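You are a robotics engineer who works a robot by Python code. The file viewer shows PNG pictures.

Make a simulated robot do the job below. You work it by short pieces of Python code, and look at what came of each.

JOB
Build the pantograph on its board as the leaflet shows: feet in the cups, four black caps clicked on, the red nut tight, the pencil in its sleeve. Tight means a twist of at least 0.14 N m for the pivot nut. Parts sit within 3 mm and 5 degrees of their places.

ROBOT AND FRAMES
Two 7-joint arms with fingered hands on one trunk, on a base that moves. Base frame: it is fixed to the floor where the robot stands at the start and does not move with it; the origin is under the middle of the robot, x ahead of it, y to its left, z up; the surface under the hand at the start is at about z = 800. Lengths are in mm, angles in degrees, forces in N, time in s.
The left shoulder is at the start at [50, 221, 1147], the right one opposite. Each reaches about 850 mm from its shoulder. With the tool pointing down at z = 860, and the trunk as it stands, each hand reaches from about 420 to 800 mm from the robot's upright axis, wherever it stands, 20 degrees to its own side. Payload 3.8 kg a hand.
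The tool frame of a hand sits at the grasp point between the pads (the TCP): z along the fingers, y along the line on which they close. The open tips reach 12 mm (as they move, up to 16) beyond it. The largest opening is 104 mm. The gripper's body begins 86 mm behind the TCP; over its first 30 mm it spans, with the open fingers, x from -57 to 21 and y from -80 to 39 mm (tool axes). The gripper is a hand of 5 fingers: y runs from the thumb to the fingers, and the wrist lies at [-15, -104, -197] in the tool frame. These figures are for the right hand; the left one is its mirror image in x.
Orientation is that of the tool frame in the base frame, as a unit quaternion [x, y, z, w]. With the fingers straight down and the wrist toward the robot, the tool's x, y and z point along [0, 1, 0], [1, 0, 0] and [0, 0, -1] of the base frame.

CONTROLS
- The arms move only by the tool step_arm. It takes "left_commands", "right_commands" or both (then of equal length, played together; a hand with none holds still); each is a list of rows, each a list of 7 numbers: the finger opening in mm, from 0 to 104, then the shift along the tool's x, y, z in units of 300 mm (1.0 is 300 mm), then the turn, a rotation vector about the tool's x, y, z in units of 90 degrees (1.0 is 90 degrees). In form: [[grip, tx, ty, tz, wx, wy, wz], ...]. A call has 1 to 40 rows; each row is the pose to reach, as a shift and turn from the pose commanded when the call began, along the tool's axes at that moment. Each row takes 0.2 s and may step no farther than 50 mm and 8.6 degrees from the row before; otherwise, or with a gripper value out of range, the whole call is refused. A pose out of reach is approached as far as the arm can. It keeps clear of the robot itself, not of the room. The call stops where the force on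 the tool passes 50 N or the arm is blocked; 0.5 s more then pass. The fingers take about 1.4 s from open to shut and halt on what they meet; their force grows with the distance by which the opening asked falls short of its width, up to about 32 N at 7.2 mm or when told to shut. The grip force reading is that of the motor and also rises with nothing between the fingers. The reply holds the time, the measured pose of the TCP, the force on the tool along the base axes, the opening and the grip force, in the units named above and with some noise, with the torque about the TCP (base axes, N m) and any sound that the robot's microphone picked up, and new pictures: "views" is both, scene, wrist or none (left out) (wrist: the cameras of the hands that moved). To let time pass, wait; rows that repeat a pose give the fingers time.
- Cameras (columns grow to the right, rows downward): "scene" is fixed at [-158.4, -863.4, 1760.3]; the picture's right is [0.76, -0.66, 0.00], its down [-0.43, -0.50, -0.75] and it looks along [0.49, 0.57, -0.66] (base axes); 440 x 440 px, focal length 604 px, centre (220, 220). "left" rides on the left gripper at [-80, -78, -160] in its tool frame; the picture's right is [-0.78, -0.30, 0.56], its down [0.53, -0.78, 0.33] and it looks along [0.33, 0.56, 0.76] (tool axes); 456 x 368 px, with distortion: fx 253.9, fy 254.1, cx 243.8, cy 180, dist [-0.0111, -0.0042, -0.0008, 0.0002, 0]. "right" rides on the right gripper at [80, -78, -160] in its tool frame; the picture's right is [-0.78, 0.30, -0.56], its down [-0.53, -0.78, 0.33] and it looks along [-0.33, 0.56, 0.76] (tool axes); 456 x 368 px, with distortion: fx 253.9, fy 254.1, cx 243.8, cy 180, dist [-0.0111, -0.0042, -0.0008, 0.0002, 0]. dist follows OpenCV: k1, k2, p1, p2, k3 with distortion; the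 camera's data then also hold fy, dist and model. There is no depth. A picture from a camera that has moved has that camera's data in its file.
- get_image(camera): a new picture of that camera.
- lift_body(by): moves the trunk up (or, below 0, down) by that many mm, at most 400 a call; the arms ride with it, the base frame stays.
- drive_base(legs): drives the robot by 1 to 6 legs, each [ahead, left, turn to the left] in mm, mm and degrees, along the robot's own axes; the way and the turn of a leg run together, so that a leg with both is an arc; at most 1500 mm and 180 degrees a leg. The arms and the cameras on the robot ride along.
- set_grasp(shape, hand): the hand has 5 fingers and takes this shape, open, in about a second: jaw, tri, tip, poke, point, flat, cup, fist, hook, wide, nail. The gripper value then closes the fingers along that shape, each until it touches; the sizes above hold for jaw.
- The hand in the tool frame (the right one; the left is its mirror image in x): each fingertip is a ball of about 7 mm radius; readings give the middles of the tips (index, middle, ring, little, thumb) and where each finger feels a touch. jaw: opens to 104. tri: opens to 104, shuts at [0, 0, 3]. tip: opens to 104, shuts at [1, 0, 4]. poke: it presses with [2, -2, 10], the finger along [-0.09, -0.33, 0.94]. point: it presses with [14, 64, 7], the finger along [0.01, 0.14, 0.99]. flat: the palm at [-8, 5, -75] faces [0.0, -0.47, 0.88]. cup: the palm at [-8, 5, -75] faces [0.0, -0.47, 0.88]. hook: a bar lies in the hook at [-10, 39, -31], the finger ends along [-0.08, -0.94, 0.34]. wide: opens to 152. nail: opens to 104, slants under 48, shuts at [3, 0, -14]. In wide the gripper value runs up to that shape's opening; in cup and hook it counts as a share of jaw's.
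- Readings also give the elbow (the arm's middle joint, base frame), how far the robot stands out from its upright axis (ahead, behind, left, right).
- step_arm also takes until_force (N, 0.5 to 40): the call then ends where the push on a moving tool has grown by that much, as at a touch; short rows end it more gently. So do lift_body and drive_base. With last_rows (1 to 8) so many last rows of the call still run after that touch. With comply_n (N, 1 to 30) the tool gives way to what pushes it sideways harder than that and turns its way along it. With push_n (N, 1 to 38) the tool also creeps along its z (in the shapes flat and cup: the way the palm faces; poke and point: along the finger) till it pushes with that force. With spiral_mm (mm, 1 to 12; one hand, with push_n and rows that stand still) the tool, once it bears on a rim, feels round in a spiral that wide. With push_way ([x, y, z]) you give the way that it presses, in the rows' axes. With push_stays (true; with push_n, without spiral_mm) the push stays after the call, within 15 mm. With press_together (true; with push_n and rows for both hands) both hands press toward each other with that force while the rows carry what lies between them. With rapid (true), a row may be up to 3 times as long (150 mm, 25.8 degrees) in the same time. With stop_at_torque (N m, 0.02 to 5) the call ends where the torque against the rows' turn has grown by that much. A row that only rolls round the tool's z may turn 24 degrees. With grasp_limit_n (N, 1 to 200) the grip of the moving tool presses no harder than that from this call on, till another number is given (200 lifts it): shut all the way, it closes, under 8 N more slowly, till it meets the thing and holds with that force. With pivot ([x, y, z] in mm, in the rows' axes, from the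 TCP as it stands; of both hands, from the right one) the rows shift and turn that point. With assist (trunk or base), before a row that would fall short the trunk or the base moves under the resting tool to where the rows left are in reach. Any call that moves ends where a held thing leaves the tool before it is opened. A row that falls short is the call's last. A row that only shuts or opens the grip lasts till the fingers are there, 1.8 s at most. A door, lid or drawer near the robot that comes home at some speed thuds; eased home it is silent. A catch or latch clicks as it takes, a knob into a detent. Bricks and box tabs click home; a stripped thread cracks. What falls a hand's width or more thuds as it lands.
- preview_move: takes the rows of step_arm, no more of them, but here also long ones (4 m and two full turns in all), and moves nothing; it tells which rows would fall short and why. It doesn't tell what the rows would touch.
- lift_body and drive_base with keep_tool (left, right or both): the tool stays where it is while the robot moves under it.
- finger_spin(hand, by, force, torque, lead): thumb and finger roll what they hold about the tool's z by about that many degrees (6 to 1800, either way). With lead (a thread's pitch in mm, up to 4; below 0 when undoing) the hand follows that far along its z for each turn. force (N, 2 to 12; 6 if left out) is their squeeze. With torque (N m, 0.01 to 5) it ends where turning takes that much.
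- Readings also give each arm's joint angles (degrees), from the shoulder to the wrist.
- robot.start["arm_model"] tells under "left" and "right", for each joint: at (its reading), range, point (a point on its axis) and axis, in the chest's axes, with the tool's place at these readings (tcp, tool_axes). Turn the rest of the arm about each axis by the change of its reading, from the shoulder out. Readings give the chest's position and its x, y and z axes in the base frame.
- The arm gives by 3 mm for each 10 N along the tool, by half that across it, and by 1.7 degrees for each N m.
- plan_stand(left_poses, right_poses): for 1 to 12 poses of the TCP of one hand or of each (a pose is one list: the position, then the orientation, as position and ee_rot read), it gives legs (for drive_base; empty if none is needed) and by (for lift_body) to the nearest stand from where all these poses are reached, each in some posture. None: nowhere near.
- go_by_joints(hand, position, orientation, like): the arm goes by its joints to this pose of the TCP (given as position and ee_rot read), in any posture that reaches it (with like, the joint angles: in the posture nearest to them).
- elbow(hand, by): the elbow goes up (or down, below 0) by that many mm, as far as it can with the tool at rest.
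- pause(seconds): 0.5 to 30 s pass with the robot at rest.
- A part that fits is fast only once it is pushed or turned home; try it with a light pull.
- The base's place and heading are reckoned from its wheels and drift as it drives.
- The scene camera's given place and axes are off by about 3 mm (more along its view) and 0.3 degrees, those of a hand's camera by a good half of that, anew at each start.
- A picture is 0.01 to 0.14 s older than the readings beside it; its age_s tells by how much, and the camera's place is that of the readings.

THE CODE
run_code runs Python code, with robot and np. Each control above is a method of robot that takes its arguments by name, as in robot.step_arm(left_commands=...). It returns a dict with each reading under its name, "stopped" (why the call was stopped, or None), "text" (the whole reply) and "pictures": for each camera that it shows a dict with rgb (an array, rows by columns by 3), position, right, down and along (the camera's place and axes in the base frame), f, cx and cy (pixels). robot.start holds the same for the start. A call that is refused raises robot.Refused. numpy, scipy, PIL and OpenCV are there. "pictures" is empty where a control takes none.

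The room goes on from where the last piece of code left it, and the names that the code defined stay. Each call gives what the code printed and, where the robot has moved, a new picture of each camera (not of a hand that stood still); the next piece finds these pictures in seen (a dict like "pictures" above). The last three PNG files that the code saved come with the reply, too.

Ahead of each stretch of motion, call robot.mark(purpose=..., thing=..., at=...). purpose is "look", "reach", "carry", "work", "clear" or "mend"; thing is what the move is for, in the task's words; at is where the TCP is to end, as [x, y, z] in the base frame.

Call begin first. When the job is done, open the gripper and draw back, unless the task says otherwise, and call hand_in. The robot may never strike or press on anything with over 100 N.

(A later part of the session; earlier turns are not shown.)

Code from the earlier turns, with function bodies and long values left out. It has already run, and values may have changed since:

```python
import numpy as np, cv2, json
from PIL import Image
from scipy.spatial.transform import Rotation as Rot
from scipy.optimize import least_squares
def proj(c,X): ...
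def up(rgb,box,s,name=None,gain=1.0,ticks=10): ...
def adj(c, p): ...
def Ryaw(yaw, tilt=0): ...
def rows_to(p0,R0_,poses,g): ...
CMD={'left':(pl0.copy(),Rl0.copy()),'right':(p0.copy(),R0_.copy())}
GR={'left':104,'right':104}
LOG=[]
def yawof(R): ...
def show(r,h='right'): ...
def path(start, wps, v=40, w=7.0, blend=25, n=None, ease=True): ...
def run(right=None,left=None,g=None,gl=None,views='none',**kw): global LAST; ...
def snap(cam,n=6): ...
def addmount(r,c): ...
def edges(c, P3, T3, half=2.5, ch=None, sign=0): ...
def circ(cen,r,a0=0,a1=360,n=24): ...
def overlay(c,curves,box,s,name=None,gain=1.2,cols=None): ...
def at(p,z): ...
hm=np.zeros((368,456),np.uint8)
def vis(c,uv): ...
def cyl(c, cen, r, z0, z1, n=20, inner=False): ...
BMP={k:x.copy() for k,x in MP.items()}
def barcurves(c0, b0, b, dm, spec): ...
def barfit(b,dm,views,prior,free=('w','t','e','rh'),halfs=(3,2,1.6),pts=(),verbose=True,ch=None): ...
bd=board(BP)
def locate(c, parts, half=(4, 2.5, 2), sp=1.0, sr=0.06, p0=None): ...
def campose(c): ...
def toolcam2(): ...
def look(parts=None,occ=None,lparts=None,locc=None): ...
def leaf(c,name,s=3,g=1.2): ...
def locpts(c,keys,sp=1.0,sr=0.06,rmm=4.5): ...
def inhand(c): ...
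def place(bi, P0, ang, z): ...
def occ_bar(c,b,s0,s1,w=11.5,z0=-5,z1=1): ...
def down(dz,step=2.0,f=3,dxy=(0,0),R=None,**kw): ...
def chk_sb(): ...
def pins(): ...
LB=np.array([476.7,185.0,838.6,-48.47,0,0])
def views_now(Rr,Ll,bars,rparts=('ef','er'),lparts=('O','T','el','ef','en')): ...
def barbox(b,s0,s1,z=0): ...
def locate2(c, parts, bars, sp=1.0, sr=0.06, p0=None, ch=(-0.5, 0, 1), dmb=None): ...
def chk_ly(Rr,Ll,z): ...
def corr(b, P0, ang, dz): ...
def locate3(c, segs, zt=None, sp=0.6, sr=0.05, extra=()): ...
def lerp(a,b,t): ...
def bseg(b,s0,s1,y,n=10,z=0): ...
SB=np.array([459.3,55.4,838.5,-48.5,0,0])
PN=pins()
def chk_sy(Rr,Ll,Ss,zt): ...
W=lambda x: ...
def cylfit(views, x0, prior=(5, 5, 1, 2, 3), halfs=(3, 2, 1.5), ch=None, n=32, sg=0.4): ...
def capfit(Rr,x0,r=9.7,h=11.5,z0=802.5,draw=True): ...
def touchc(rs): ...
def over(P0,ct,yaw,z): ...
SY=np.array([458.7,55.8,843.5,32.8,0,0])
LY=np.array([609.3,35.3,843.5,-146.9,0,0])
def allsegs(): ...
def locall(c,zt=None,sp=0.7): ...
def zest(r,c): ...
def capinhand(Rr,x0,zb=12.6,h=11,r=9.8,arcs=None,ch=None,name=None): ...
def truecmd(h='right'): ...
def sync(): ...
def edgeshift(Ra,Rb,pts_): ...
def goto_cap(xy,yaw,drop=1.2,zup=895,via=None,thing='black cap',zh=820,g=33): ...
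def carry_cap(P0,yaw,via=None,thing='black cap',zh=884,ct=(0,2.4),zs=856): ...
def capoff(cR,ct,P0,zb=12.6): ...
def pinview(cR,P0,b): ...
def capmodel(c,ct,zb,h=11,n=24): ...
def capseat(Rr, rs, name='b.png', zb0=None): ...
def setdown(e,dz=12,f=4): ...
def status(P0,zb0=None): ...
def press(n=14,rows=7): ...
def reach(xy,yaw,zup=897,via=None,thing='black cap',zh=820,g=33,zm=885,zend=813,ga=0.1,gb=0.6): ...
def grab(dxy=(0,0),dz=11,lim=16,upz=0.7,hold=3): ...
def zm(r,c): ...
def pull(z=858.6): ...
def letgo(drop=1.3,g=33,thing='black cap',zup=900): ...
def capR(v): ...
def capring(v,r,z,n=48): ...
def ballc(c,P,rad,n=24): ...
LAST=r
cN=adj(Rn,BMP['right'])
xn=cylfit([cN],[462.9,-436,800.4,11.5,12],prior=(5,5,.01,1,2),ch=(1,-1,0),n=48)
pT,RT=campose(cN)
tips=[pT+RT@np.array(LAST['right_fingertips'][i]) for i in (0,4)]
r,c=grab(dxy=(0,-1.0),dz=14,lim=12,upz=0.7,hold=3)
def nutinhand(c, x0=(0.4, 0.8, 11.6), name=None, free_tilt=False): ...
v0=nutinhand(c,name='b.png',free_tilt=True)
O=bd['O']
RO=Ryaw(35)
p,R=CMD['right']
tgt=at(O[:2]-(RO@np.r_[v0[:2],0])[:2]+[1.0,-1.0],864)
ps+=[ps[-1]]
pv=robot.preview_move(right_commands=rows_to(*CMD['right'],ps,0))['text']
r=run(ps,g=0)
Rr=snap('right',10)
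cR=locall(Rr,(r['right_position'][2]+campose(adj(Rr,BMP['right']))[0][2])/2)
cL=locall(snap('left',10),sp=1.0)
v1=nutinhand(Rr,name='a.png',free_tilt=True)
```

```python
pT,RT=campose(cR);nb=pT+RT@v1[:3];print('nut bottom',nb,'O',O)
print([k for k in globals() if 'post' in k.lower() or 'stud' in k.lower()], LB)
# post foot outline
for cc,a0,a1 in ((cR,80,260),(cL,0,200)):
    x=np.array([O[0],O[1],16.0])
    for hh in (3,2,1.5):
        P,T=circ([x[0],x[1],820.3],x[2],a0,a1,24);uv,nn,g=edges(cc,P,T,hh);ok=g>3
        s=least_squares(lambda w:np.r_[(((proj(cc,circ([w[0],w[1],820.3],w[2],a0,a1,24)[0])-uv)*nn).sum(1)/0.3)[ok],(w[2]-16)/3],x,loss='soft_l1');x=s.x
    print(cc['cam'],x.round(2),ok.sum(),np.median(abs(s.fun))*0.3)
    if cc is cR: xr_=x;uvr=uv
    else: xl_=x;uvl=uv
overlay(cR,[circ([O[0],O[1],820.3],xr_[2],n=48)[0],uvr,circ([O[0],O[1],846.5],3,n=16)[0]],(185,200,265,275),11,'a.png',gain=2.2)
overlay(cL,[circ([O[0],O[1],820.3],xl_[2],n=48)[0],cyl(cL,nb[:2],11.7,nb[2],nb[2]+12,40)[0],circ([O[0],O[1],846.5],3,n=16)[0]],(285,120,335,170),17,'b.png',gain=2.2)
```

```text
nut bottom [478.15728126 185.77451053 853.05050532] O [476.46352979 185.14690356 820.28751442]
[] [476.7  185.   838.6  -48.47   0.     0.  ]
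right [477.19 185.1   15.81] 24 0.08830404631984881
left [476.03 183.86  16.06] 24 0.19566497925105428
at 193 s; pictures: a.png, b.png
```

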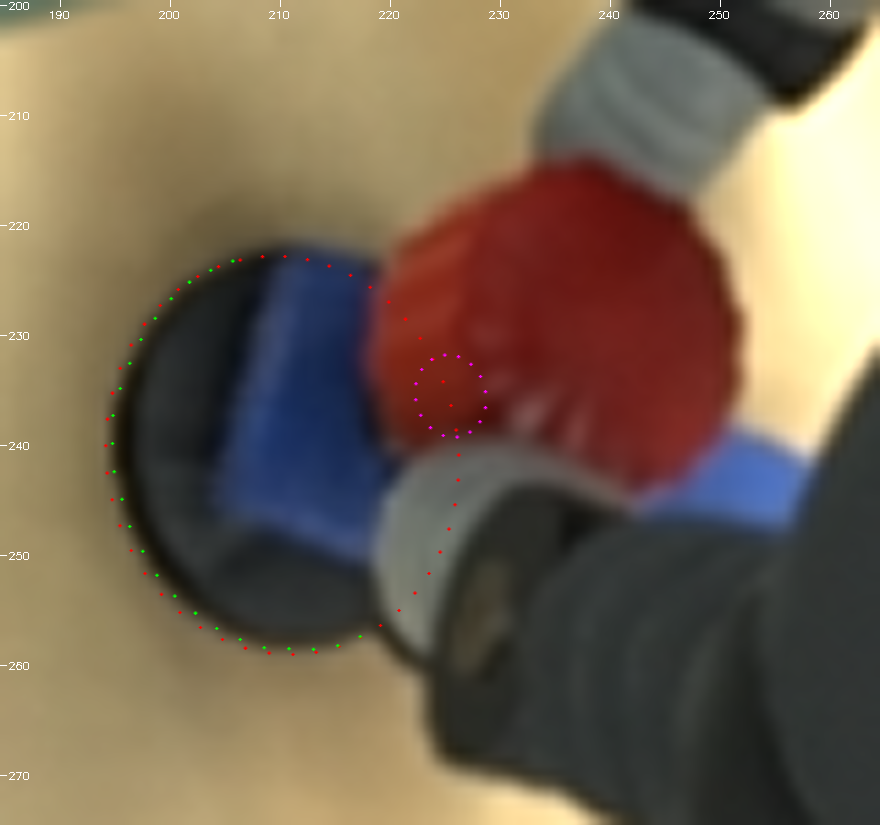

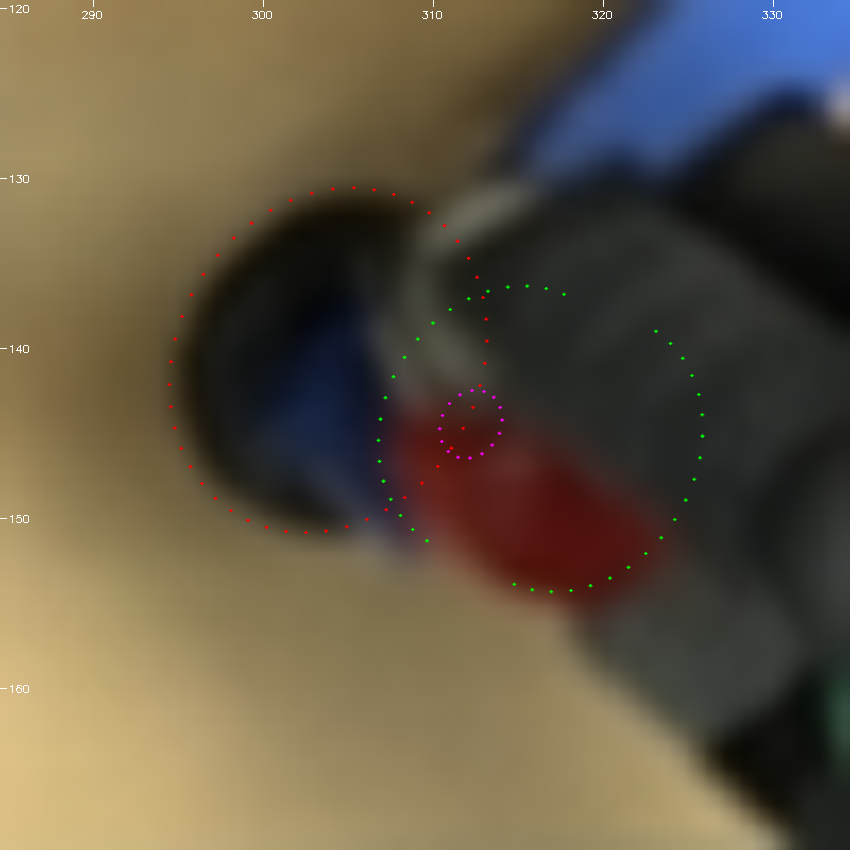

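```python
robot.mark(purpose='carry',thing='red nut',at=[O[0],O[1],855])
r=setdown(np.array([1.05,0.85])*0.7,dz=14,f=2.5)
def nutstat(name='a.png'):
    global cR,Rr,v1
    Rr=snap('right',10);addmount(LAST,Rr);cR=locall(Rr,(LAST['right_position'][2]+campose(adj(Rr,BMP['right']))[0][2])/2)
    v1=nutinhand(Rr,free_tilt=True);pT,RT=campose(cR);nb=pT+RT@v1[:3]
    x=np.array([O[0],O[1],15.9]);y0=yawof(RT);a0,a1=y0+45,y0+225
    for hh in (3,2,1.5):
        P,T=circ([x[0],x[1],820.3],x[2],a0,a1,24);uv,nn,g=edges(cR,P,T,hh);ok=g>3
        s=least_squares(lambda w:np.r_[(((proj(cR,circ([w[0],w[1],820.3],w[2],a0,a1,24)[0])-uv)*nn).sum(1)/0.3)[ok],(w[2]-15.9)/0.3],x,loss='soft_l1');x=s.x
    print('nut bottom',nb.round(2),'post',x.round(2),'off',(nb[:2]-x[:2]).round(2))
    overlay(cR,[cyl(cR,nb[:2],11.7,nb[2],nb[2]+12,40)[0]],(190,195,270,275),11,name,gain=2.2)
    return nb,x
nb,xp=nutstat()
```

```text
commanded [476.12 183.54 855.38] [0.33 0.38 0.38]
t 195.2 stopped stopped in row 10 (right hand): the force on the tool changed by as much as was asked; the commanded pose now lies on the row's line, as far along as the tool got | right [475.9 184.1 854.7] yaw 34.87 z [ 0.002  0.004 -1.   ] F [2.0, 1.3, -0.5] T [-0.01, -0.04, -0.01] w 19.2 gf 12.0
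   cmd [476.1 183.5 855.4] 35.00 tips [[-0.2, 16.2, 4.6], [-8.9, -1.8, -59.5], [-24.5, -3.5, -66.0], [-37.3, -6.4, -70.3], [0.7, -16.4, 3.2]] q [80.2, 3.7, -88.7, 86.3, 43.2, -65.0, 54.6]
   > right_touch: [[-0.3, 11.6, 4.4], -, -, -, [0.5, -10.8, 2.9]]
   > right joints allow a turn about the tool's z of: [70.0, -100.0]
   > stopped in row 10 (right hand): the force on the tool changed by as much as was asked; the commanded pose now lies on the row's line, as far along as the tool got
view [-0.09  0.35  1.29  0.01 -0.02  0.02] [(10, 0 [10, 14, 0, 0, 0, 6, 0, 0, 0, 1, 0, 6, 0, 0]
TCP [476.02 184.5  854.27] 34.93 [ 0.0019  0.0029 -1.    ]
nut in hand [-0.58  1.5  11.59] tilt [-0.   0.7] 54 0.11699999999999999
nut bottom [477.6  184.91 842.68] post [477.48 185.04  15.98] off [ 0.12 -0.12]
at 195 s; pictures: scene, right, a.png
```

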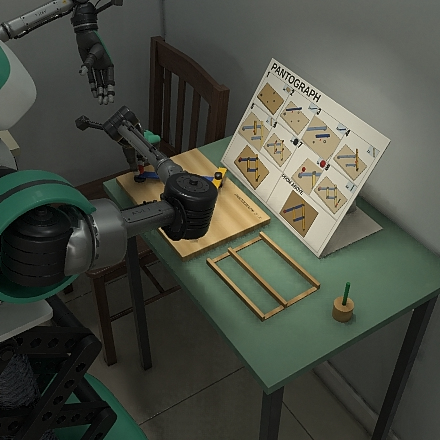

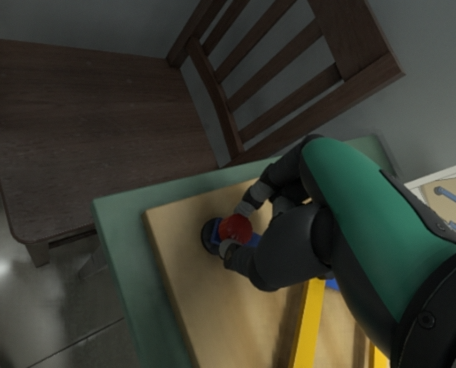

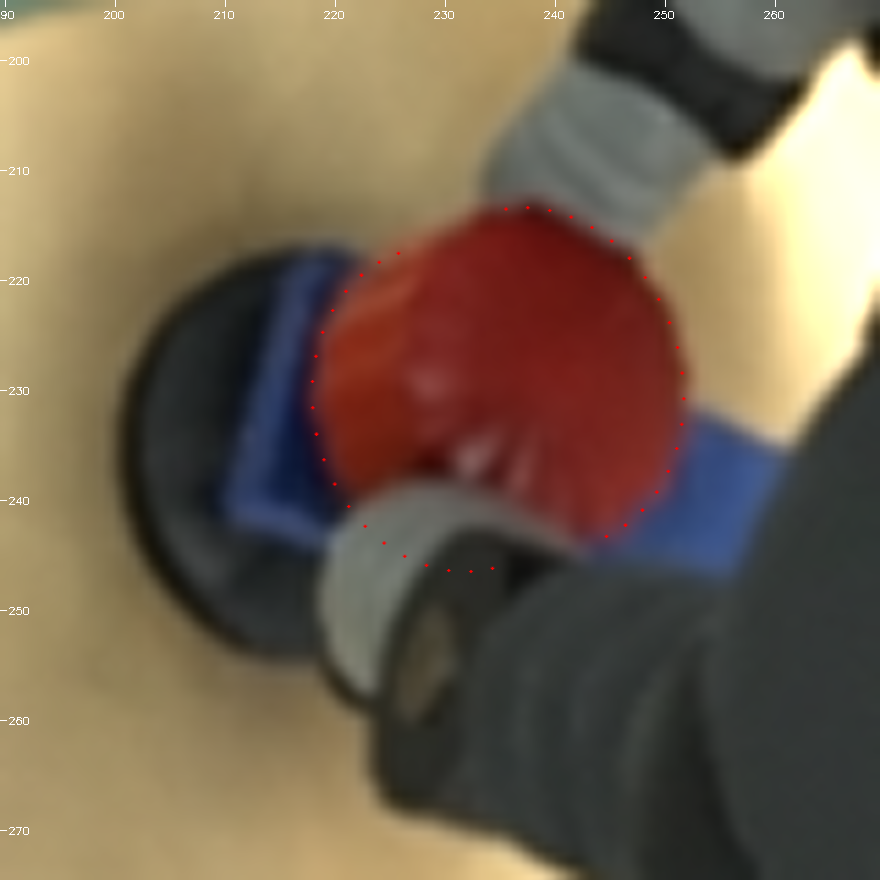

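```python
p,R=CMD['right']
q=p+[0.45,0.6,0]
r=run([(q-[0,0,z],R) for z in (0.3,1.0,1.7,2.4,3.1,3.8,4.5,5.2)],until_force=3.0)
if r['stopped']: CMD['right']=(q,R);sync()
show(r);nb,xp=nutstat()
```

```text
commanded [476.49 184.21 854.32] [0.18 0.48 0.37]
t 196.9 stopped stopped in row 6 (right hand): the force on the tool changed by as much as was asked; the commanded pose now lies on the row's line, as far along as the tool got | right [476.1 184.4 854.4] yaw 34.87 z [ 0.002  0.004 -1.   ] F [-1.1, -0.9, 0.7] T [-0.01, -0.03, -0.01] w 19.3 gf 11.9
   cmd [476.5 184.2 854.3] 35.00 tips [[-0.2, 16.2, 4.6], [-8.9, -1.8, -59.5], [-24.5, -3.5, -66.0], [-37.3, -6.4, -70.3], [0.0, -17.3, 2.9]] q [80.1, 3.5, -88.7, 85.9, 43.2, -65.0, 54.4]
   > right_touch: [[0.6, 11.8, 4.2], -, -, -, [-0.2, -11.4, 3.1]]
   > right joints allow a turn about the tool's z of: [70.0, -90.0]
   > stopped in row 6 (right hand): the force on the tool changed by as much as was asked; the commanded pose now lies on the row's line, as far along as the tool got
view [-0.06  0.29  1.32  0.01 -0.02  0.02] [(10, 0 [10, 14, 0, 0, 0, 6, 0, 0, 0, 1, 0, 6, 0, 0]
TCP [476.25 184.87 853.95] 34.92 [ 0.0016  0.0026 -1.    ]
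nut in hand [-0.87  1.36 11.58] tilt [-0.   0.9] 54 0.177
nut bottom [477.88 184.96 842.37] post [477.49 185.01  15.99] off [ 0.39 -0.05]
at 197 s; pictures: scene, a.png
```

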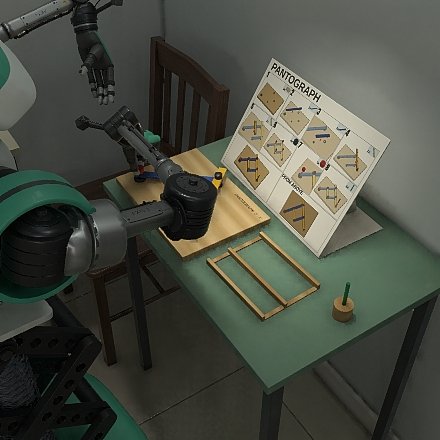

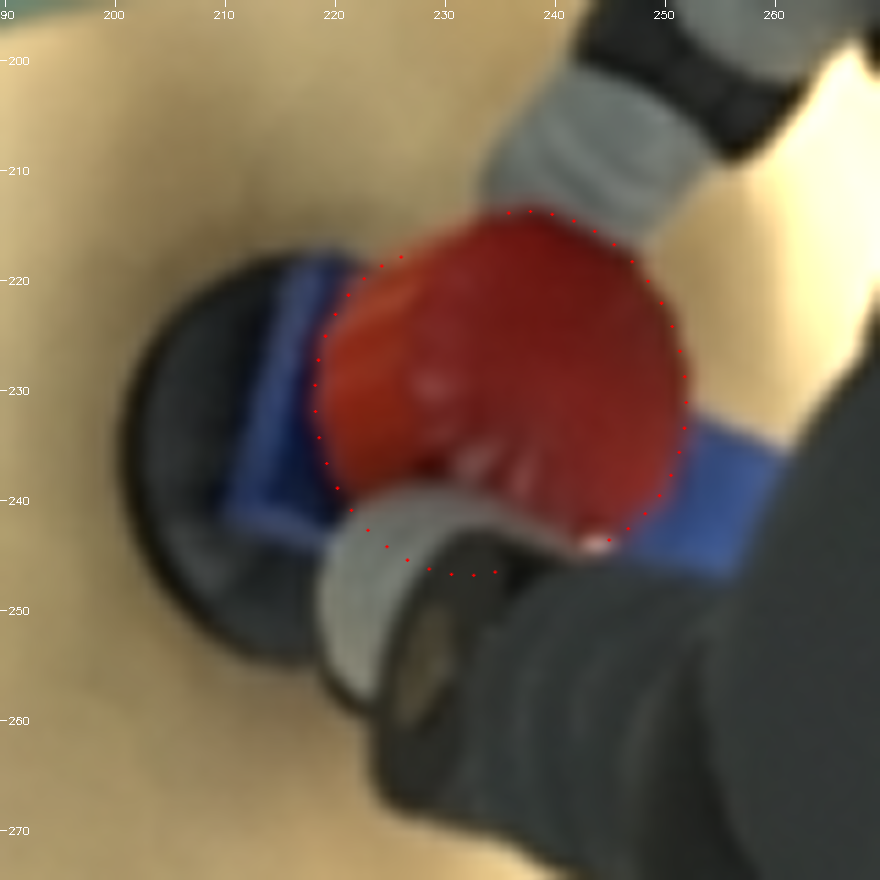

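```python
robot.mark(purpose='work',thing='red nut',at=[O[0],O[1],852])
nb0=nb.copy();Rr0=Rr;cR0=cR
r=robot.finger_spin(hand='right',by=360,force=7,torque=0.1,lead=1.2);LAST=r;LOG.append(r);show(r)
sync()
nb,xp=nutstat()
```

```text
t 217.4 stopped None | right [478.  184.4 853.4] yaw 34.87 z [ 0.002  0.004 -1.   ] F [0.3, -0.2, 0.6] T [-0.04, 0.0, -0.02] w 25.5 gf 0.1
   cmd [476.5 184.2 854.3] 35.00 tips [[4.0, 19.0, 4.5], [-8.9, -2.9, -51.4], [-25.2, -5.3, -59.0], [-36.6, -7.8, -64.5], [-4.9, -20.0, 3.4]] q [80.0, 3.4, -88.7, 85.8, 43.1, -64.9, 54.4]
   > fingers rolled: 367.0
   > strokes: 10
commanded [476.8  184.36 853.52] [0.44 0.19 0.21]
view [0.97 0.18 0.76 0.   0.01 0.01] [(10, 0.12),  [10, 14, 0, 0, 0, 6, 0, 0, 0, 1, 0, 6, 0, 0]
TCP [476.94 184.93 852.11] 34.96 [ 0.0002  0.004  -1.    ]
nut in hand [-0.66  1.06 11.58] tilt [0.  1.2] 54 0.195
nut bottom [478.19 185.04 840.53] post [477.03 185.32  15.65] off [ 1.15 -0.28]
at 217 s; pictures: scene, right, a.png
```

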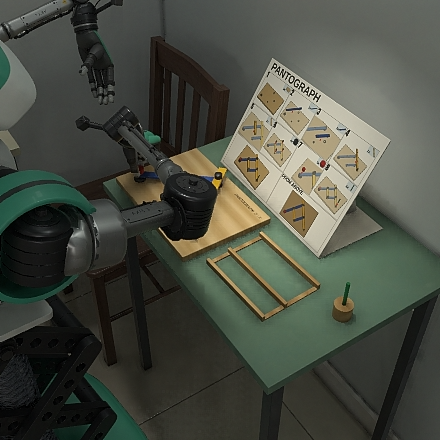

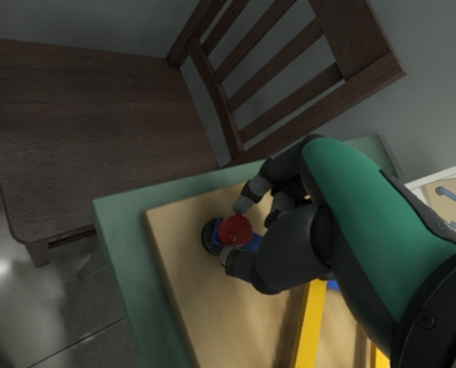

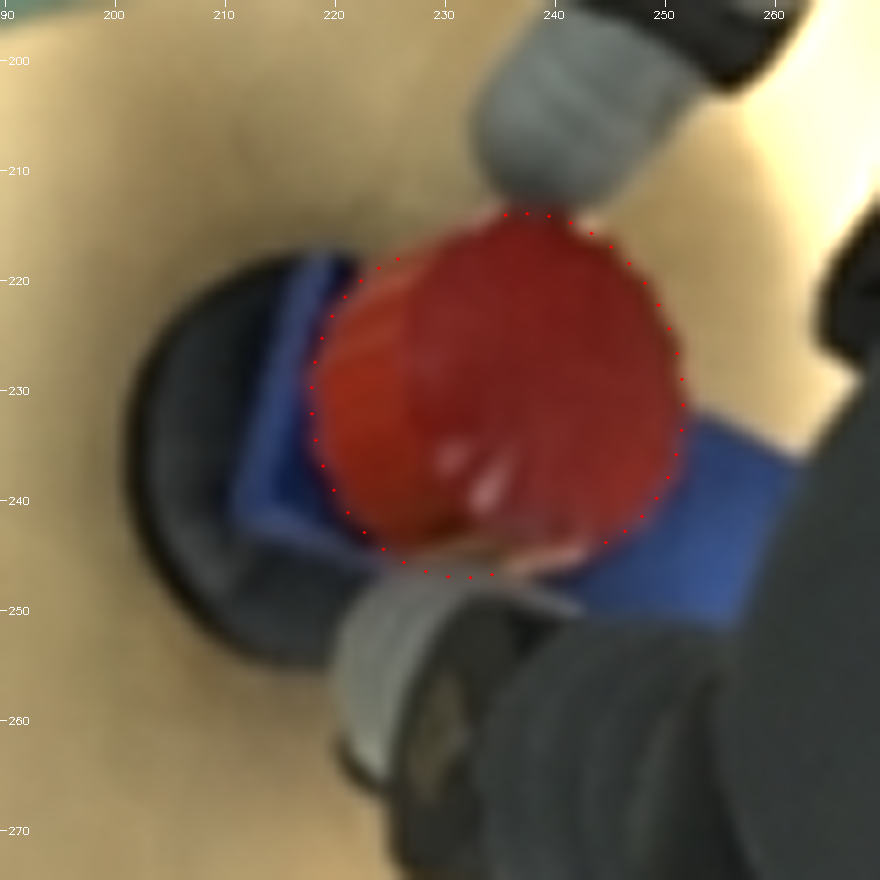

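```python
def nuth(Rr,cR):
    # height of the nut's bottom, if it is centred on the post
    x=np.array([O[0],O[1],15.95]);y0=yawof(campose(cR)[1]);a0,a1=y0+45,y0+225
    for hh in (3,2,1.5):
        P,T=circ([x[0],x[1],820.3],x[2],a0,a1,36);uv,nn,g=edges(cR,P,T,hh);ok=g>3
        s=least_squares(lambda w:np.r_[(((proj(cR,circ([w[0],w[1],820.3],w[2],a0,a1,36)[0])-uv)*nn).sum(1)/0.3)[ok],(w[2]-15.95)/0.01],x,loss='soft_l1');x=s.x
    v=nutinhand(Rr);pT,RT=campose(cR);m=pT+RT@(v[:3]-[0,0,6]);o=np.array(cR['position']);d=(m-o)/np.linalg.norm(m-o)
    t=(x[:2]-m[:2])@d[:2]/(d[:2]@d[:2]);w=m+t*d
    print('bottom z',round(w[2]-6,2),'side',(w[:2]-x[:2]).round(2));return w[2]-6
nuth(Rr0,cR0);nuth(Rr,cR)
print(r['text'])
```

```text
nut in hand [-0.81  1.31 11.58] tilt [-0.  0.] 54 0.15
bottom z 842.99 side [0. 0.]
nut in hand [-0.65  1.04 11.58] tilt [0. 0.] 54 0.198
bottom z 841.71 side [0.   0.01]
time_s: 217.4
left_position: [472.2, 333.4, 1020.2]
left_ee_rot: [0.454, 0.714, -0.521, -0.109]
left_ft_force: [-0.1, -0.1, -0.3]
left_ft_torque: [0.03, -0.01, -0.01]
left_grip_width: 103.7
left_grasp_force: 0.1
left_shape: jaw
left_fingertips: [[-5.8, 58.8, 2.7], [11.2, 59.3, 3.9], [28.3, 60.6, 0.3], [42.7, 56.7, -18.5], [0.1, -58.4, 2.1]]
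left_joint angles: [84.0, 61.7, -63.0, 69.4, -69.6, 107.9, -134.4]
left_elbow: [208.4, 466.7, 1129.5]
right_position: [478.0, 184.4, 853.4]
right_ee_rot: [0.463, 0.887, 0.002, 0.0]
right_ft_force: [0.3, -0.2, 0.6]
right_ft_torque: [-0.04, 0.0, -0.02]
right_grip_width: 25.5
right_grasp_force: 0.1
right_shape: tip
right_fingertips: [[4.0, 19.0, 4.5], [-8.9, -2.9, -51.4], [-25.2, -5.3, -59.0], [-36.6, -7.8, -64.5], [-4.9, -20.0, 3.4]]
right_joint angles: [80.0, 3.4, -88.7, 85.8, 43.1, -64.9, 54.4]
right_elbow: [326.1, -210.0, 1066.4]
trunk travel left (down, up): [-232.0, 225.0]
robot x, y, heading: [-0.5, -3.0, -0.0]
stands out: [581.0, 316.0, 526.0, 300.0]
chest position: [9.3, -0.9, 1160.3]
chest axes: [[0.9911, 0.0, -0.1334], [0.0, 1.0, -0.0001], [0.1334, 0.0001, 0.9911]]
fingers rolled: 367.0
strokes: 10
at 217 s; pictures: none, as the robot has not moved
```

```python
robot.mark(purpose='work',thing='red nut',at=[O[0],O[1],850])
r=robot.finger_spin(hand='right',by=1050,force=8,torque=0.19,lead=1.1);LAST=r;LOG.append(r);show(r)
sync()
nb,xp=nutstat();nuth(Rr,cR)
```

```text
t 282.7 stopped the grip shut on nothing | right [481.6 173.5 850.7] yaw -37.02 z [ 0.001  0.007 -1.   ] F [-2.4, -0.8, 0.9] T [0.01, 0.0, 0.02] w 0.1 gf 9.3
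   cmd [476.8 184.4 853.5] 35.00 tips [[2.4, 2.8, 4.2], [-9.1, -3.7, -49.7], [-25.1, -6.6, -56.9], [-36.5, -7.2, -63.0], [-2.3, -6.2, 3.2]] q [78.8, -19.6, -87.9, 59.8, 36.7, -103.6, 112.8]
   > left_mean force: [0.13, 0.13, 0.19]
   > right_mean force: [-1.57, -3.53, 0.28]
   > fingers rolled: 919.0
   > strokes: 21
   > stopped: the grip shut on nothing
commanded [464.65 176.74 850.84] [17.18  4.9   0.34]
view [ 3.83  3.15  1.44 -0.01  0.06 -0.17] [(8, -0 [8, 29, 25, 8, 0, 8, 0, 0, 4, 0, 0, 4, 0, 0, 2, 0]
TCP [476.06 168.64 849.98] -36.91 [-0.0005  0.006  -1.    ]
nut in hand [ 4.85  0.59 11.6 ] tilt [0.  0.7] 2 0.081
nut bottom [479.44 172.23 838.39] post [479.21 186.86  15.81] off [  0.23 -14.63]
nut in hand [ 4.9   0.63 11.6 ] tilt [0. 0.] 2 0.081
bottom z 860.99 side [-1.83 -0.27]
at 283 s; pictures: scene, right, a.png
```

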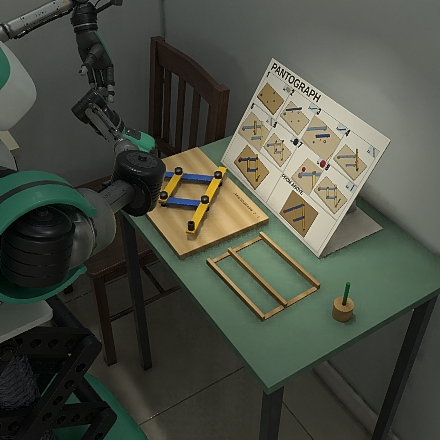

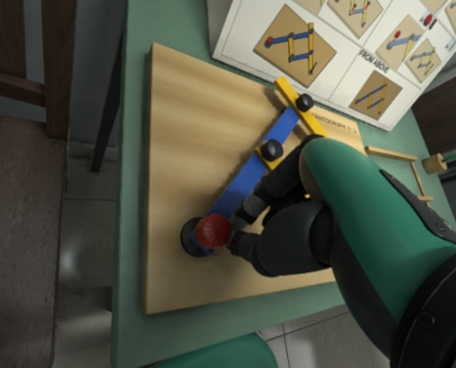

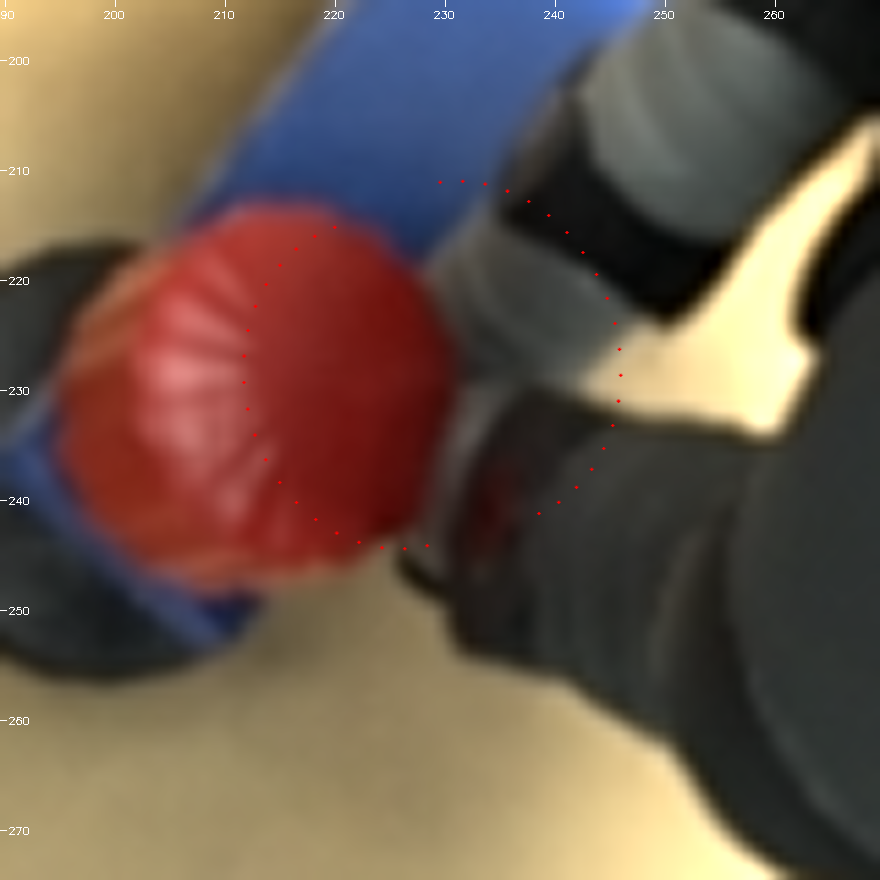

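```python
print(r['text'])
Sn=snap('scene',12);cS=adj(Sn,BMP['scene']);Ln=snap('left',10);cL0=adj(Ln,BMP['left']);cR1=adj(Rr,BMP['right'])
segs=[s[0] for s in allsegs()]
allp=np.concatenate(segs)
overlay(cS,[allp],(100,120,290,280),5,'a.png',gain=1.5)
overlay(cL0,[allp],(240,0,456,200),4,'b.png',gain=1.8)
overlay(cR1,[allp],(120,20,400,340),3,'c.png',gain=1.3)
```

```text
time_s: 282.7
left_position: [471.8, 333.4, 1020.4]
left_ee_rot: [0.454, 0.715, -0.521, -0.109]
left_ft_force: [-0.2, 0.7, 0.0]
left_mean force: [0.13, 0.13, 0.19]
left_ft_torque: [0.03, 0.0, 0.02]
left_grip_width: 103.7
left_grasp_force: 0.2
left_shape: jaw
left_fingertips: [[-5.8, 58.8, 2.7], [11.2, 59.3, 3.9], [28.3, 60.6, 0.3], [42.7, 56.7, -18.5], [0.1, -58.4, 2.1]]
left_joint angles: [84.1, 61.8, -62.9, 69.5, -69.5, 108.0, -134.3]
left_elbow: [208.4, 467.4, 1129.3]
right_position: [481.6, 173.5, 850.7]
right_ee_rot: [0.895, 0.446, 0.002, -0.003]
right_ft_force: [-2.4, -0.8, 0.9]
right_mean force: [-1.57, -3.53, 0.28]
right_ft_torque: [0.01, 0.0, 0.02]
right_grip_width: 0.1
right_grasp_force: 9.3
right_shape: tip
right_fingertips: [[2.4, 2.8, 4.2], [-9.1, -3.7, -49.7], [-25.1, -6.6, -56.9], [-36.5, -7.2, -63.0], [-2.3, -6.2, 3.2]]
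right_joint angles: [78.8, -19.6, -87.9, 59.8, 36.7, -103.6, 112.8]
right_elbow: [299.1, -95.4, 1066.5]
trunk travel left (down, up): [-231.0, 226.0]
robot x, y, heading: [-0.5, -3.0, -0.0]
stands out: [580.0, 316.0, 526.0, 300.0]
chest position: [8.1, -0.2, 1158.1]
chest axes: [[0.991, 0.0001, -0.1339], [-0.0001, 1.0, -0.0001], [0.1339, 0.0001, 0.991]]
fingers rolled: 919.0
strokes: 21
stopped: the grip shut on nothing
at 283 s; pictures: a.png, b.png, c.png
```

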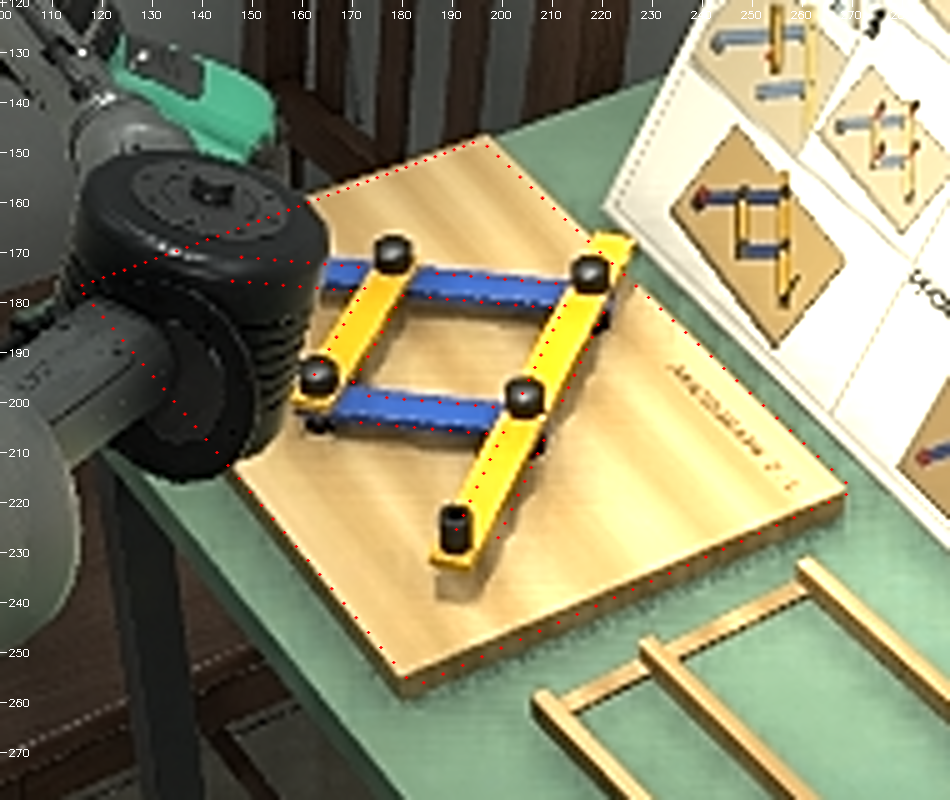

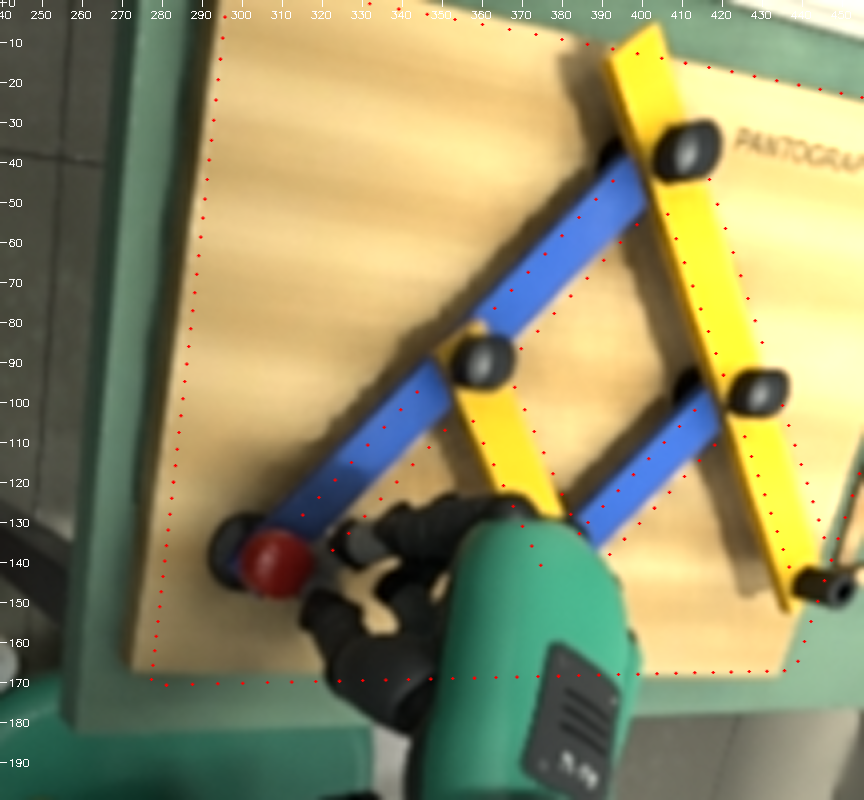

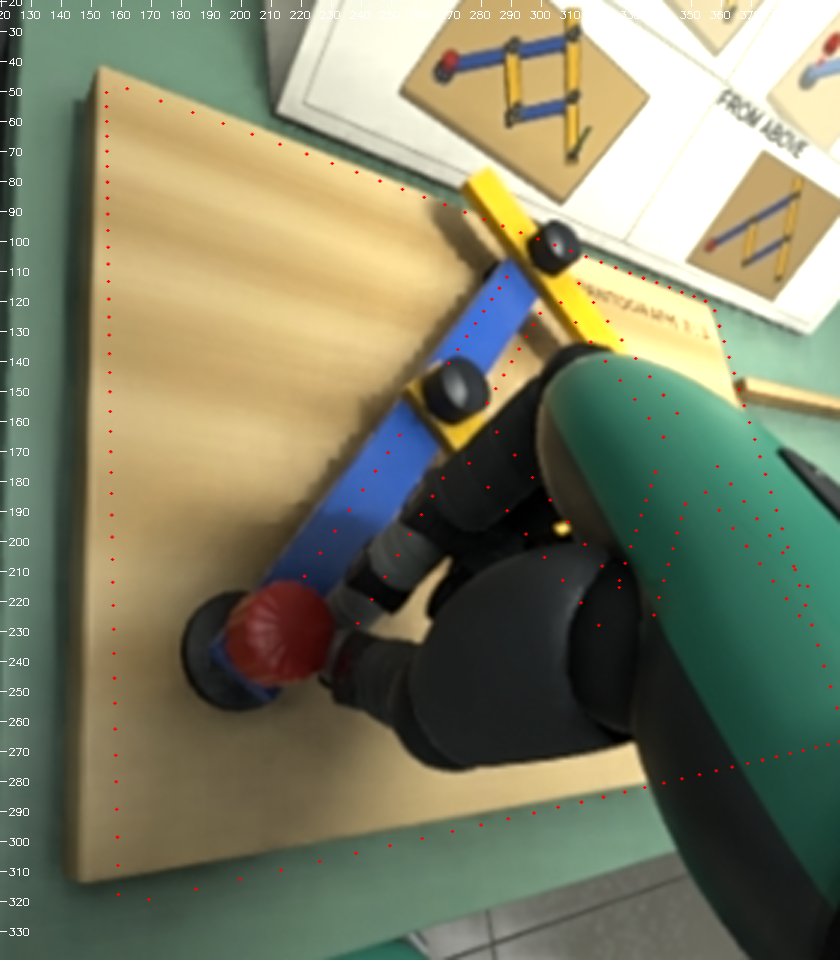

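```python
import copy
G0=copy.deepcopy(dict(bd=bd,LB=LB,SB=SB,LY=LY,SY=SY,PN=PN))
CEN=np.array([528.,46.])
def setboard(t):
    global bd,LB,SB,LY,SY,PN,O,BT
    BT=np.array(t,float);a=np.radians(t[2]);M=np.array([[np.cos(a),-np.sin(a)],[np.sin(a),np.cos(a)]])
    def tp(p): q=np.array(p,float);q[:2]=CEN+M@(q[:2]-CEN)+t[:2];return q
    bd={k:(np.r_[M@v[:2],0] if k in('ex','ey') else tp(v)) for k,v in G0['bd'].items()}
    o=[]
    for k in ('LB','SB','LY','SY'):
        q=tp(G0[k]);q[3]+=t[2];o.append(q)
    LB,SB,LY,SY=o;PN={k:tp(v) for k,v in G0['PN'].items()};O=bd['O']
def fitboard(cams,t0,excl={}):
    t=np.array(t0,float)
    for hh in (4,2.5,2,1.8):
        setboard(t);D=[]
        for c in cams:
            occ=[occ_bar(c,*b) for b in [(LB,-12,212),(SB,-12,112),(LY,-43,212),(SY,-12,112)]];d=[]
            for i,(P3,T3,ch,sg,bi_) in enumerate(allsegs()):
                uv,n,g=edges(c,P3,T3,hh,ch=ch);ok=vis({**c,'occ':(occ if i<4 else [])+excl.get(c['cam'],[])},uv)&(g>5)&((P3-c['position'])@c['along']>30)
                d.append((uv,n,ok,sg))
            D.append(d)
        def f(v,sep=False):
            setboard(v);S=allsegs();r=[[(((proj(c,s[0])-uv)*n).sum(1)/sg)[ok] for s,(uv,n,ok,sg) in zip(S,d)] for c,d in zip(cams,D)]
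            return r if sep else np.concatenate([np.concatenate(x) for x in r])
        t=least_squares(f,t,loss='soft_l1').x
    for c,x in zip(cams,f(t,True)): print(c['cam'],[(len(y),round(float(np.median(y)),1)) if len(y) else 0 for y in x])
    setboard(t);print('board shift',t.round(2),'O',O.round(2));return t
exS=[[(100,120),(160,120),(167,170),(160,212),(140,218),(100,200)]];exL=[[(314,125),(385,120),(402,165),(402,200),(314,200)]]
t=fitboard([cS,cL0],[2.5,5.5,-1],{'scene':exS,'left':exL})
allp=np.concatenate([s[0] for s in allsegs()])
overlay(cL0,[allp,circ(O,16,n=32)[0]],(240,0,456,200),4,'b.png',gain=1.8)
overlay(cR1,[allp,circ(O,16,n=32)[0]],(120,20,400,340),3,'c.png',gain=1.3)
cR=locall(Rr,850.6);cL=locall(Ln,sp=1.0)
hm_=hm;hm=np.zeros_like(hm_)
xn=cylfit([cL,cR],[O[0],O[1],839,11.7,12],prior=(5,5,5,.2,.2),ch=(1,-1,0),n=48);hm=hm_
overlay(cR,[cyl(cR,xn[:2],xn[3],xn[2],xn[2]+xn[4],48)[0],circ(O,16,n=32)[0]],(175,195,255,275),11,'a.png',gain=1.6)
```

```text
scene [(13, -0.4), (15, 0.2), (26, 0.2), (24, -0.0), (1, 0.9), (8, 0.9), (8, 0.8), (5, 0.0), (8, -0.1), (8, 0.2), (1, -0.6), (8, -0.7), (8, -0.3), (8, -0.4), (8, -0.4), (8, -0.3)]
left [(13, 0.0), (38, 0.2), (12, -0.4), (7, -0.6), (8, -0.0), (8, -0.2), (6, 0.1), (4, -0.5), (8, 0.4), (8, 0.6), (4, -0.8), (8, -0.8), (7, -0.4), (5, -0.7), (8, 0.0), (8, 0.2)]
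board shift [ 2.01  5.24 -1.45] O [482.   191.65 820.29]
view [ 0.18  0.42 -0.4  -0.02  0.03 -0.02] [(11, 0 [11, 40, 25, 7, 5, 8, 0, 0, 3, 0, 0, 4, 0, 0, 2, 0]
TCP [479.06 172.71 850.18] -37.01 [ 0.001   0.0072 -1.    ]
view [-0.04 -0.11  0.21 -0.01  0.01 -0.02] [(19, - [19, 38, 12, 7, 8, 8, 8, 5, 8, 8, 7, 8, 8, 8, 8, 8]
cyl [482.38 191.4  840.47  11.55  11.92] [(48, 0.2), (48, 0.18)]
at 283 s; pictures: b.png, c.png, a.png
```

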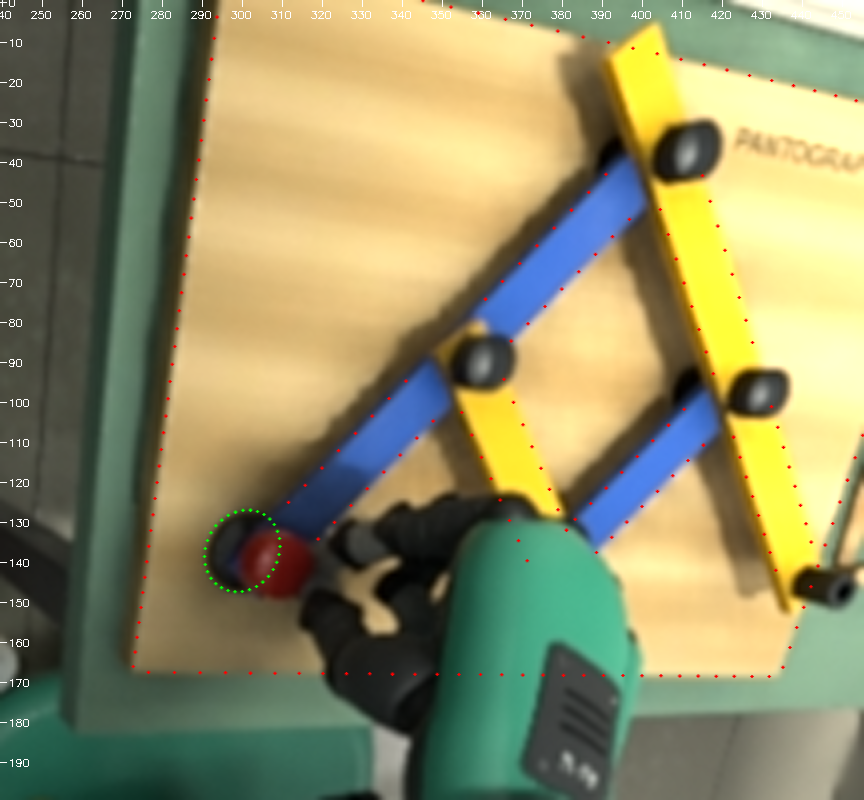

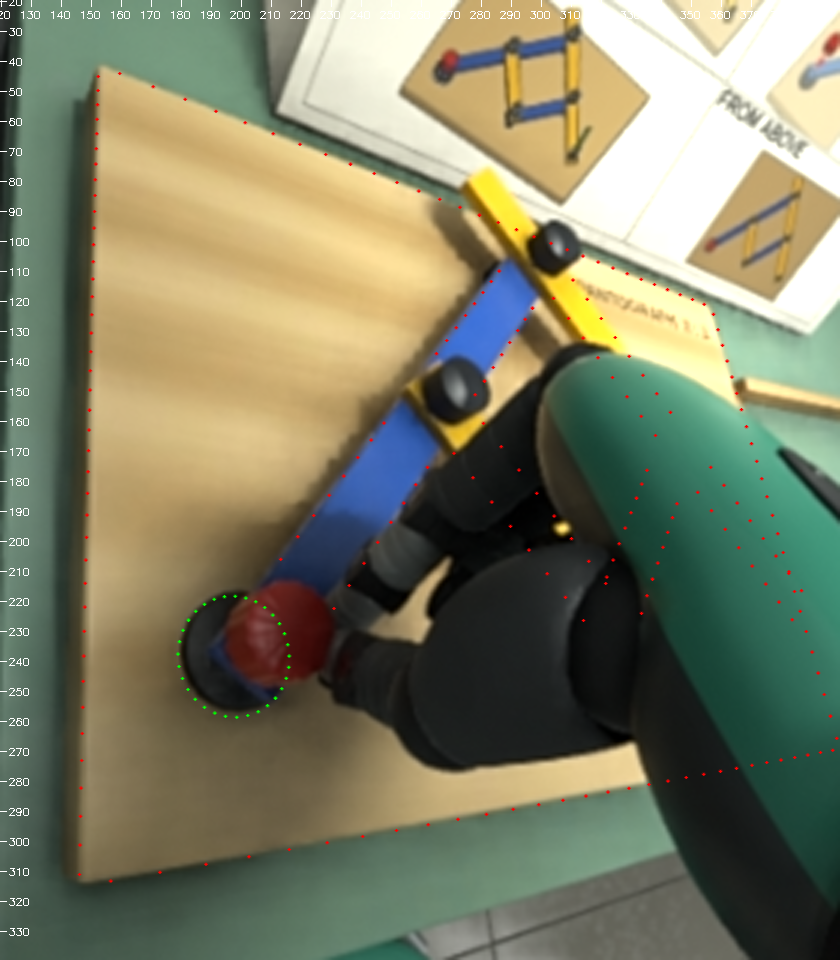

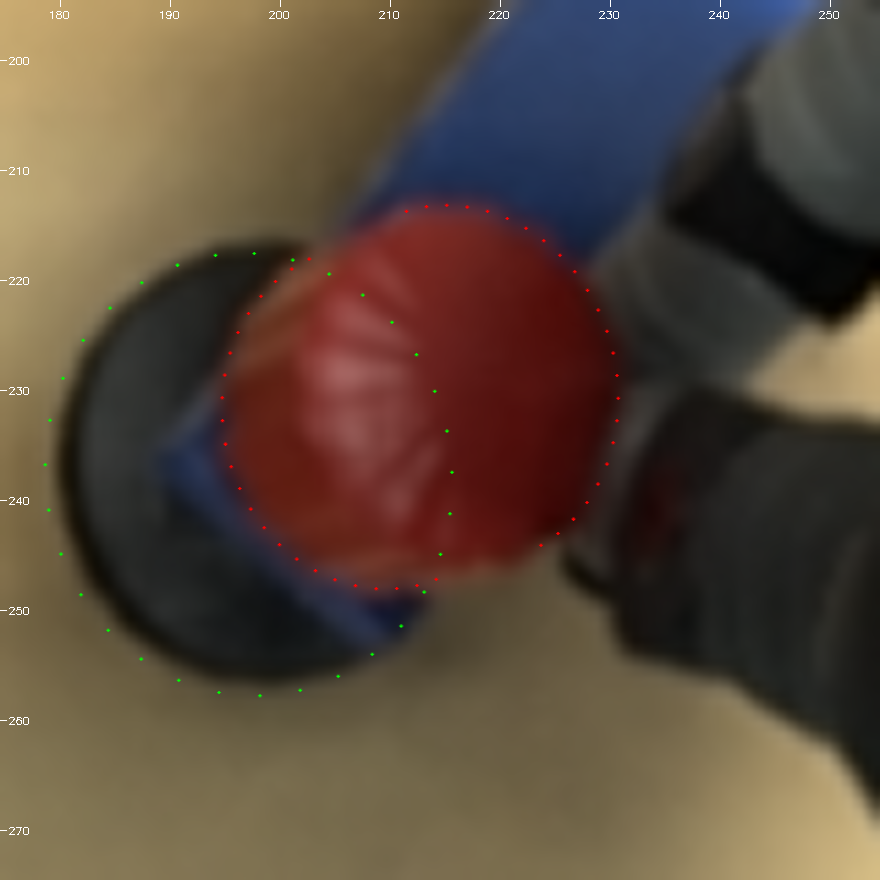

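```python
CMD['right']=(np.array(LAST['right_position']),Ryaw(-37));GR['right']=0;sync()
p,R=CMD['right']
robot.mark(purpose='mend',thing='red nut',at=[O[0],O[1],851.5])
R1=Ryaw(-30)
ps=[(p+[-1.0,-2.5,0.3],R),(p+[-2,-4.5,3],R),(p+[-2,-5,10],R)]
ps+=path(ps[-1],[(p+[-2,-5,22],R),(at(O,882),Ryaw(20)),(at(O+[0.5,-1,0],882),Ryaw(80))],v=14,w=7.5,blend=6)
pv=robot.preview_move(right_commands=rows_to(*CMD['right'],ps,0))['text'];print(len(ps),pv[:600])
print(np.round([np.r_[a,yawof(b)] for a,b in ps],1))
```

```text
commanded [481.01 172.14 850.84] [0.12 0.39 0.34]
22 every row is in reach
right fingertips at the last pose, as now bent (base frame): [[481.0, 194.0, 878.0], [491.0, 184.0, 931.0], [506.0, 179.0, 939.0], [517.0, 176.0, 945.0], [484.0, 183.0, 879.0]]
[[480.  169.6 851.1 -37. ]
 [479.  167.6 853.8 -37. ]
 [479.  167.1 860.8 -37. ]
 [479.  167.1 865.5 -37. ]
 [479.1 168.1 872.9 -34.7]
 [479.5 171.2 874.3 -27.6]
 [479.9 174.2 875.5 -20.5]
 [480.3 177.3 876.6 -13.3]
 [480.6 180.4 877.8  -6.1]
 [481.  183.5 879.    1.1]
 [481.4 186.6 880.1   8.2]
 [481.8 189.7 881.3  15.4]
 [482.  191.6 882.   22.6]
 [482.1 191.5 882.   29.8]
 [482.1 191.4 882.   36.9]
 [482.2 191.2 882.   44.1]
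 [482.3 191.1 882.   51.3]
 [482.3 191.  882.   58.5]
 [482.4 190.9 882.   65.6]
 [482.4 190.8 882.   72.8]
 [482.5 190.7 882.   78.2]
 [482.5 190.6 882.   80. ]]
at 283 s; pictures: scene
```

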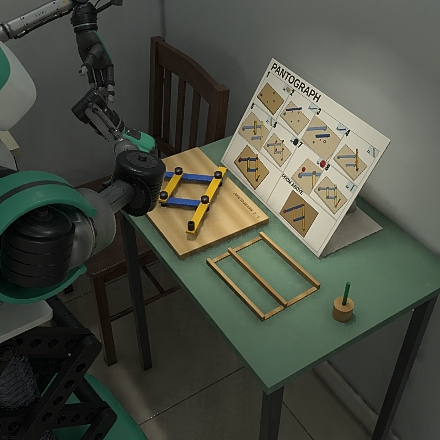

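```python
r=run(ps,g=0);show(r)
r=robot.set_grasp(shape='tri',hand='right');LAST=r;GR['right']=104
p,R=CMD['right']
r=run([(at(p,z),R) for z in (881,879,876,873,870,867,866,866)],g=[85,70,55,42,36,36,36,36]);show(r)
Rr=snap('right',10);addmount(r,Rr);cR=locall(Rr,(r['right_position'][2]+campose(adj(Rr,BMP['right']))[0][2])/2)
Sn=snap('scene',12);cS=adj(Sn,BMP['scene']);Ln=snap('left',10);cL=locall(Ln,sp=1.0)
hm=np.zeros_like(hm_)
xn=cylfit([cR],[O[0],O[1],839.5,11.6,12],prior=(5,5,0.01,.2,.2),ch=(1,-1,0),n=48);hm=hm_
overlay(cR,[cyl(cR,xn[:2],xn[3],xn[2],xn[2]+xn[4],48)[0],circ(O,16,n=32)[0]],(180,185,280,285),9,'a.png',gain=1.8)
overlay(cL,[cyl(cL,xn[:2],xn[3],xn[2],xn[2]+xn[4],48)[0],circ(O,16,n=32)[0]],(280,115,335,170),15,'b.png',gain=1.8)
```

```text
t 287.6 stopped None | right [483.1 188.7 882.8] yaw 80.13 z [ 0.005  0.01  -1.   ] F [-0.7, 0.5, 0.6] T [0.01, 0.0, -0.01] w 0.1 gf 12.7
   cmd [482.5 190.6 882. ] 80.00 tips [[2.5, 1.4, 3.8], [-8.8, -4.4, -47.5], [-25.3, -7.6, -56.2], [-36.2, -7.5, -62.2], [-2.4, -7.5, 4.1]] q [83.5, 4.1, -84.4, 73.8, 83.3, -53.6, -13.9]
   > right joints allow a turn about the tool's z of: [110.0, -50.0]
t 290.7 stopped None | right [483.6 190.3 867.1] yaw 80.02 z [ 0.005  0.01  -1.   ] F [0.4, 0.2, 0.3] T [-0.03, 0.03, 0.0] w 35.8 gf 0.0
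   cmd [482.5 190.6 866. ] 80.00 tips [[8.8, 26.1, 4.4], [-8.4, 25.2, 4.3], [-25.6, -7.0, -55.1], [-36.5, -8.7, -60.9], [0.0, -26.2, 3.2]] q [81.9, 3.8, -85.0, 72.8, 82.5, -52.4, -14.7]
   > right joints allow a turn about the tool's z of: [110.0, -50.0]
view [-0.2  -0.42  0.77  0.04 -0.01  0.03] [(13, 0 [13, 8, 3, 1, 3, 0, 0, 3, 0, 0, 4, 0, 0, 0, 0, 0]
TCP [483.28 190.74 865.82] 80.05 [ 0.0042  0.006  -1.    ]
view [ 0.77 -0.46  0.84  0.02 -0.03 -0.03] [(14, - [14, 38, 13, 7, 4, 8, 4, 1, 8, 8, 2, 8, 3, 3, 8, 5]
cyl [482.44 192.07 839.5   11.6   11.93] [(48, 0.1)]
at 291 s; pictures: scene, right, a.png, b.png
```

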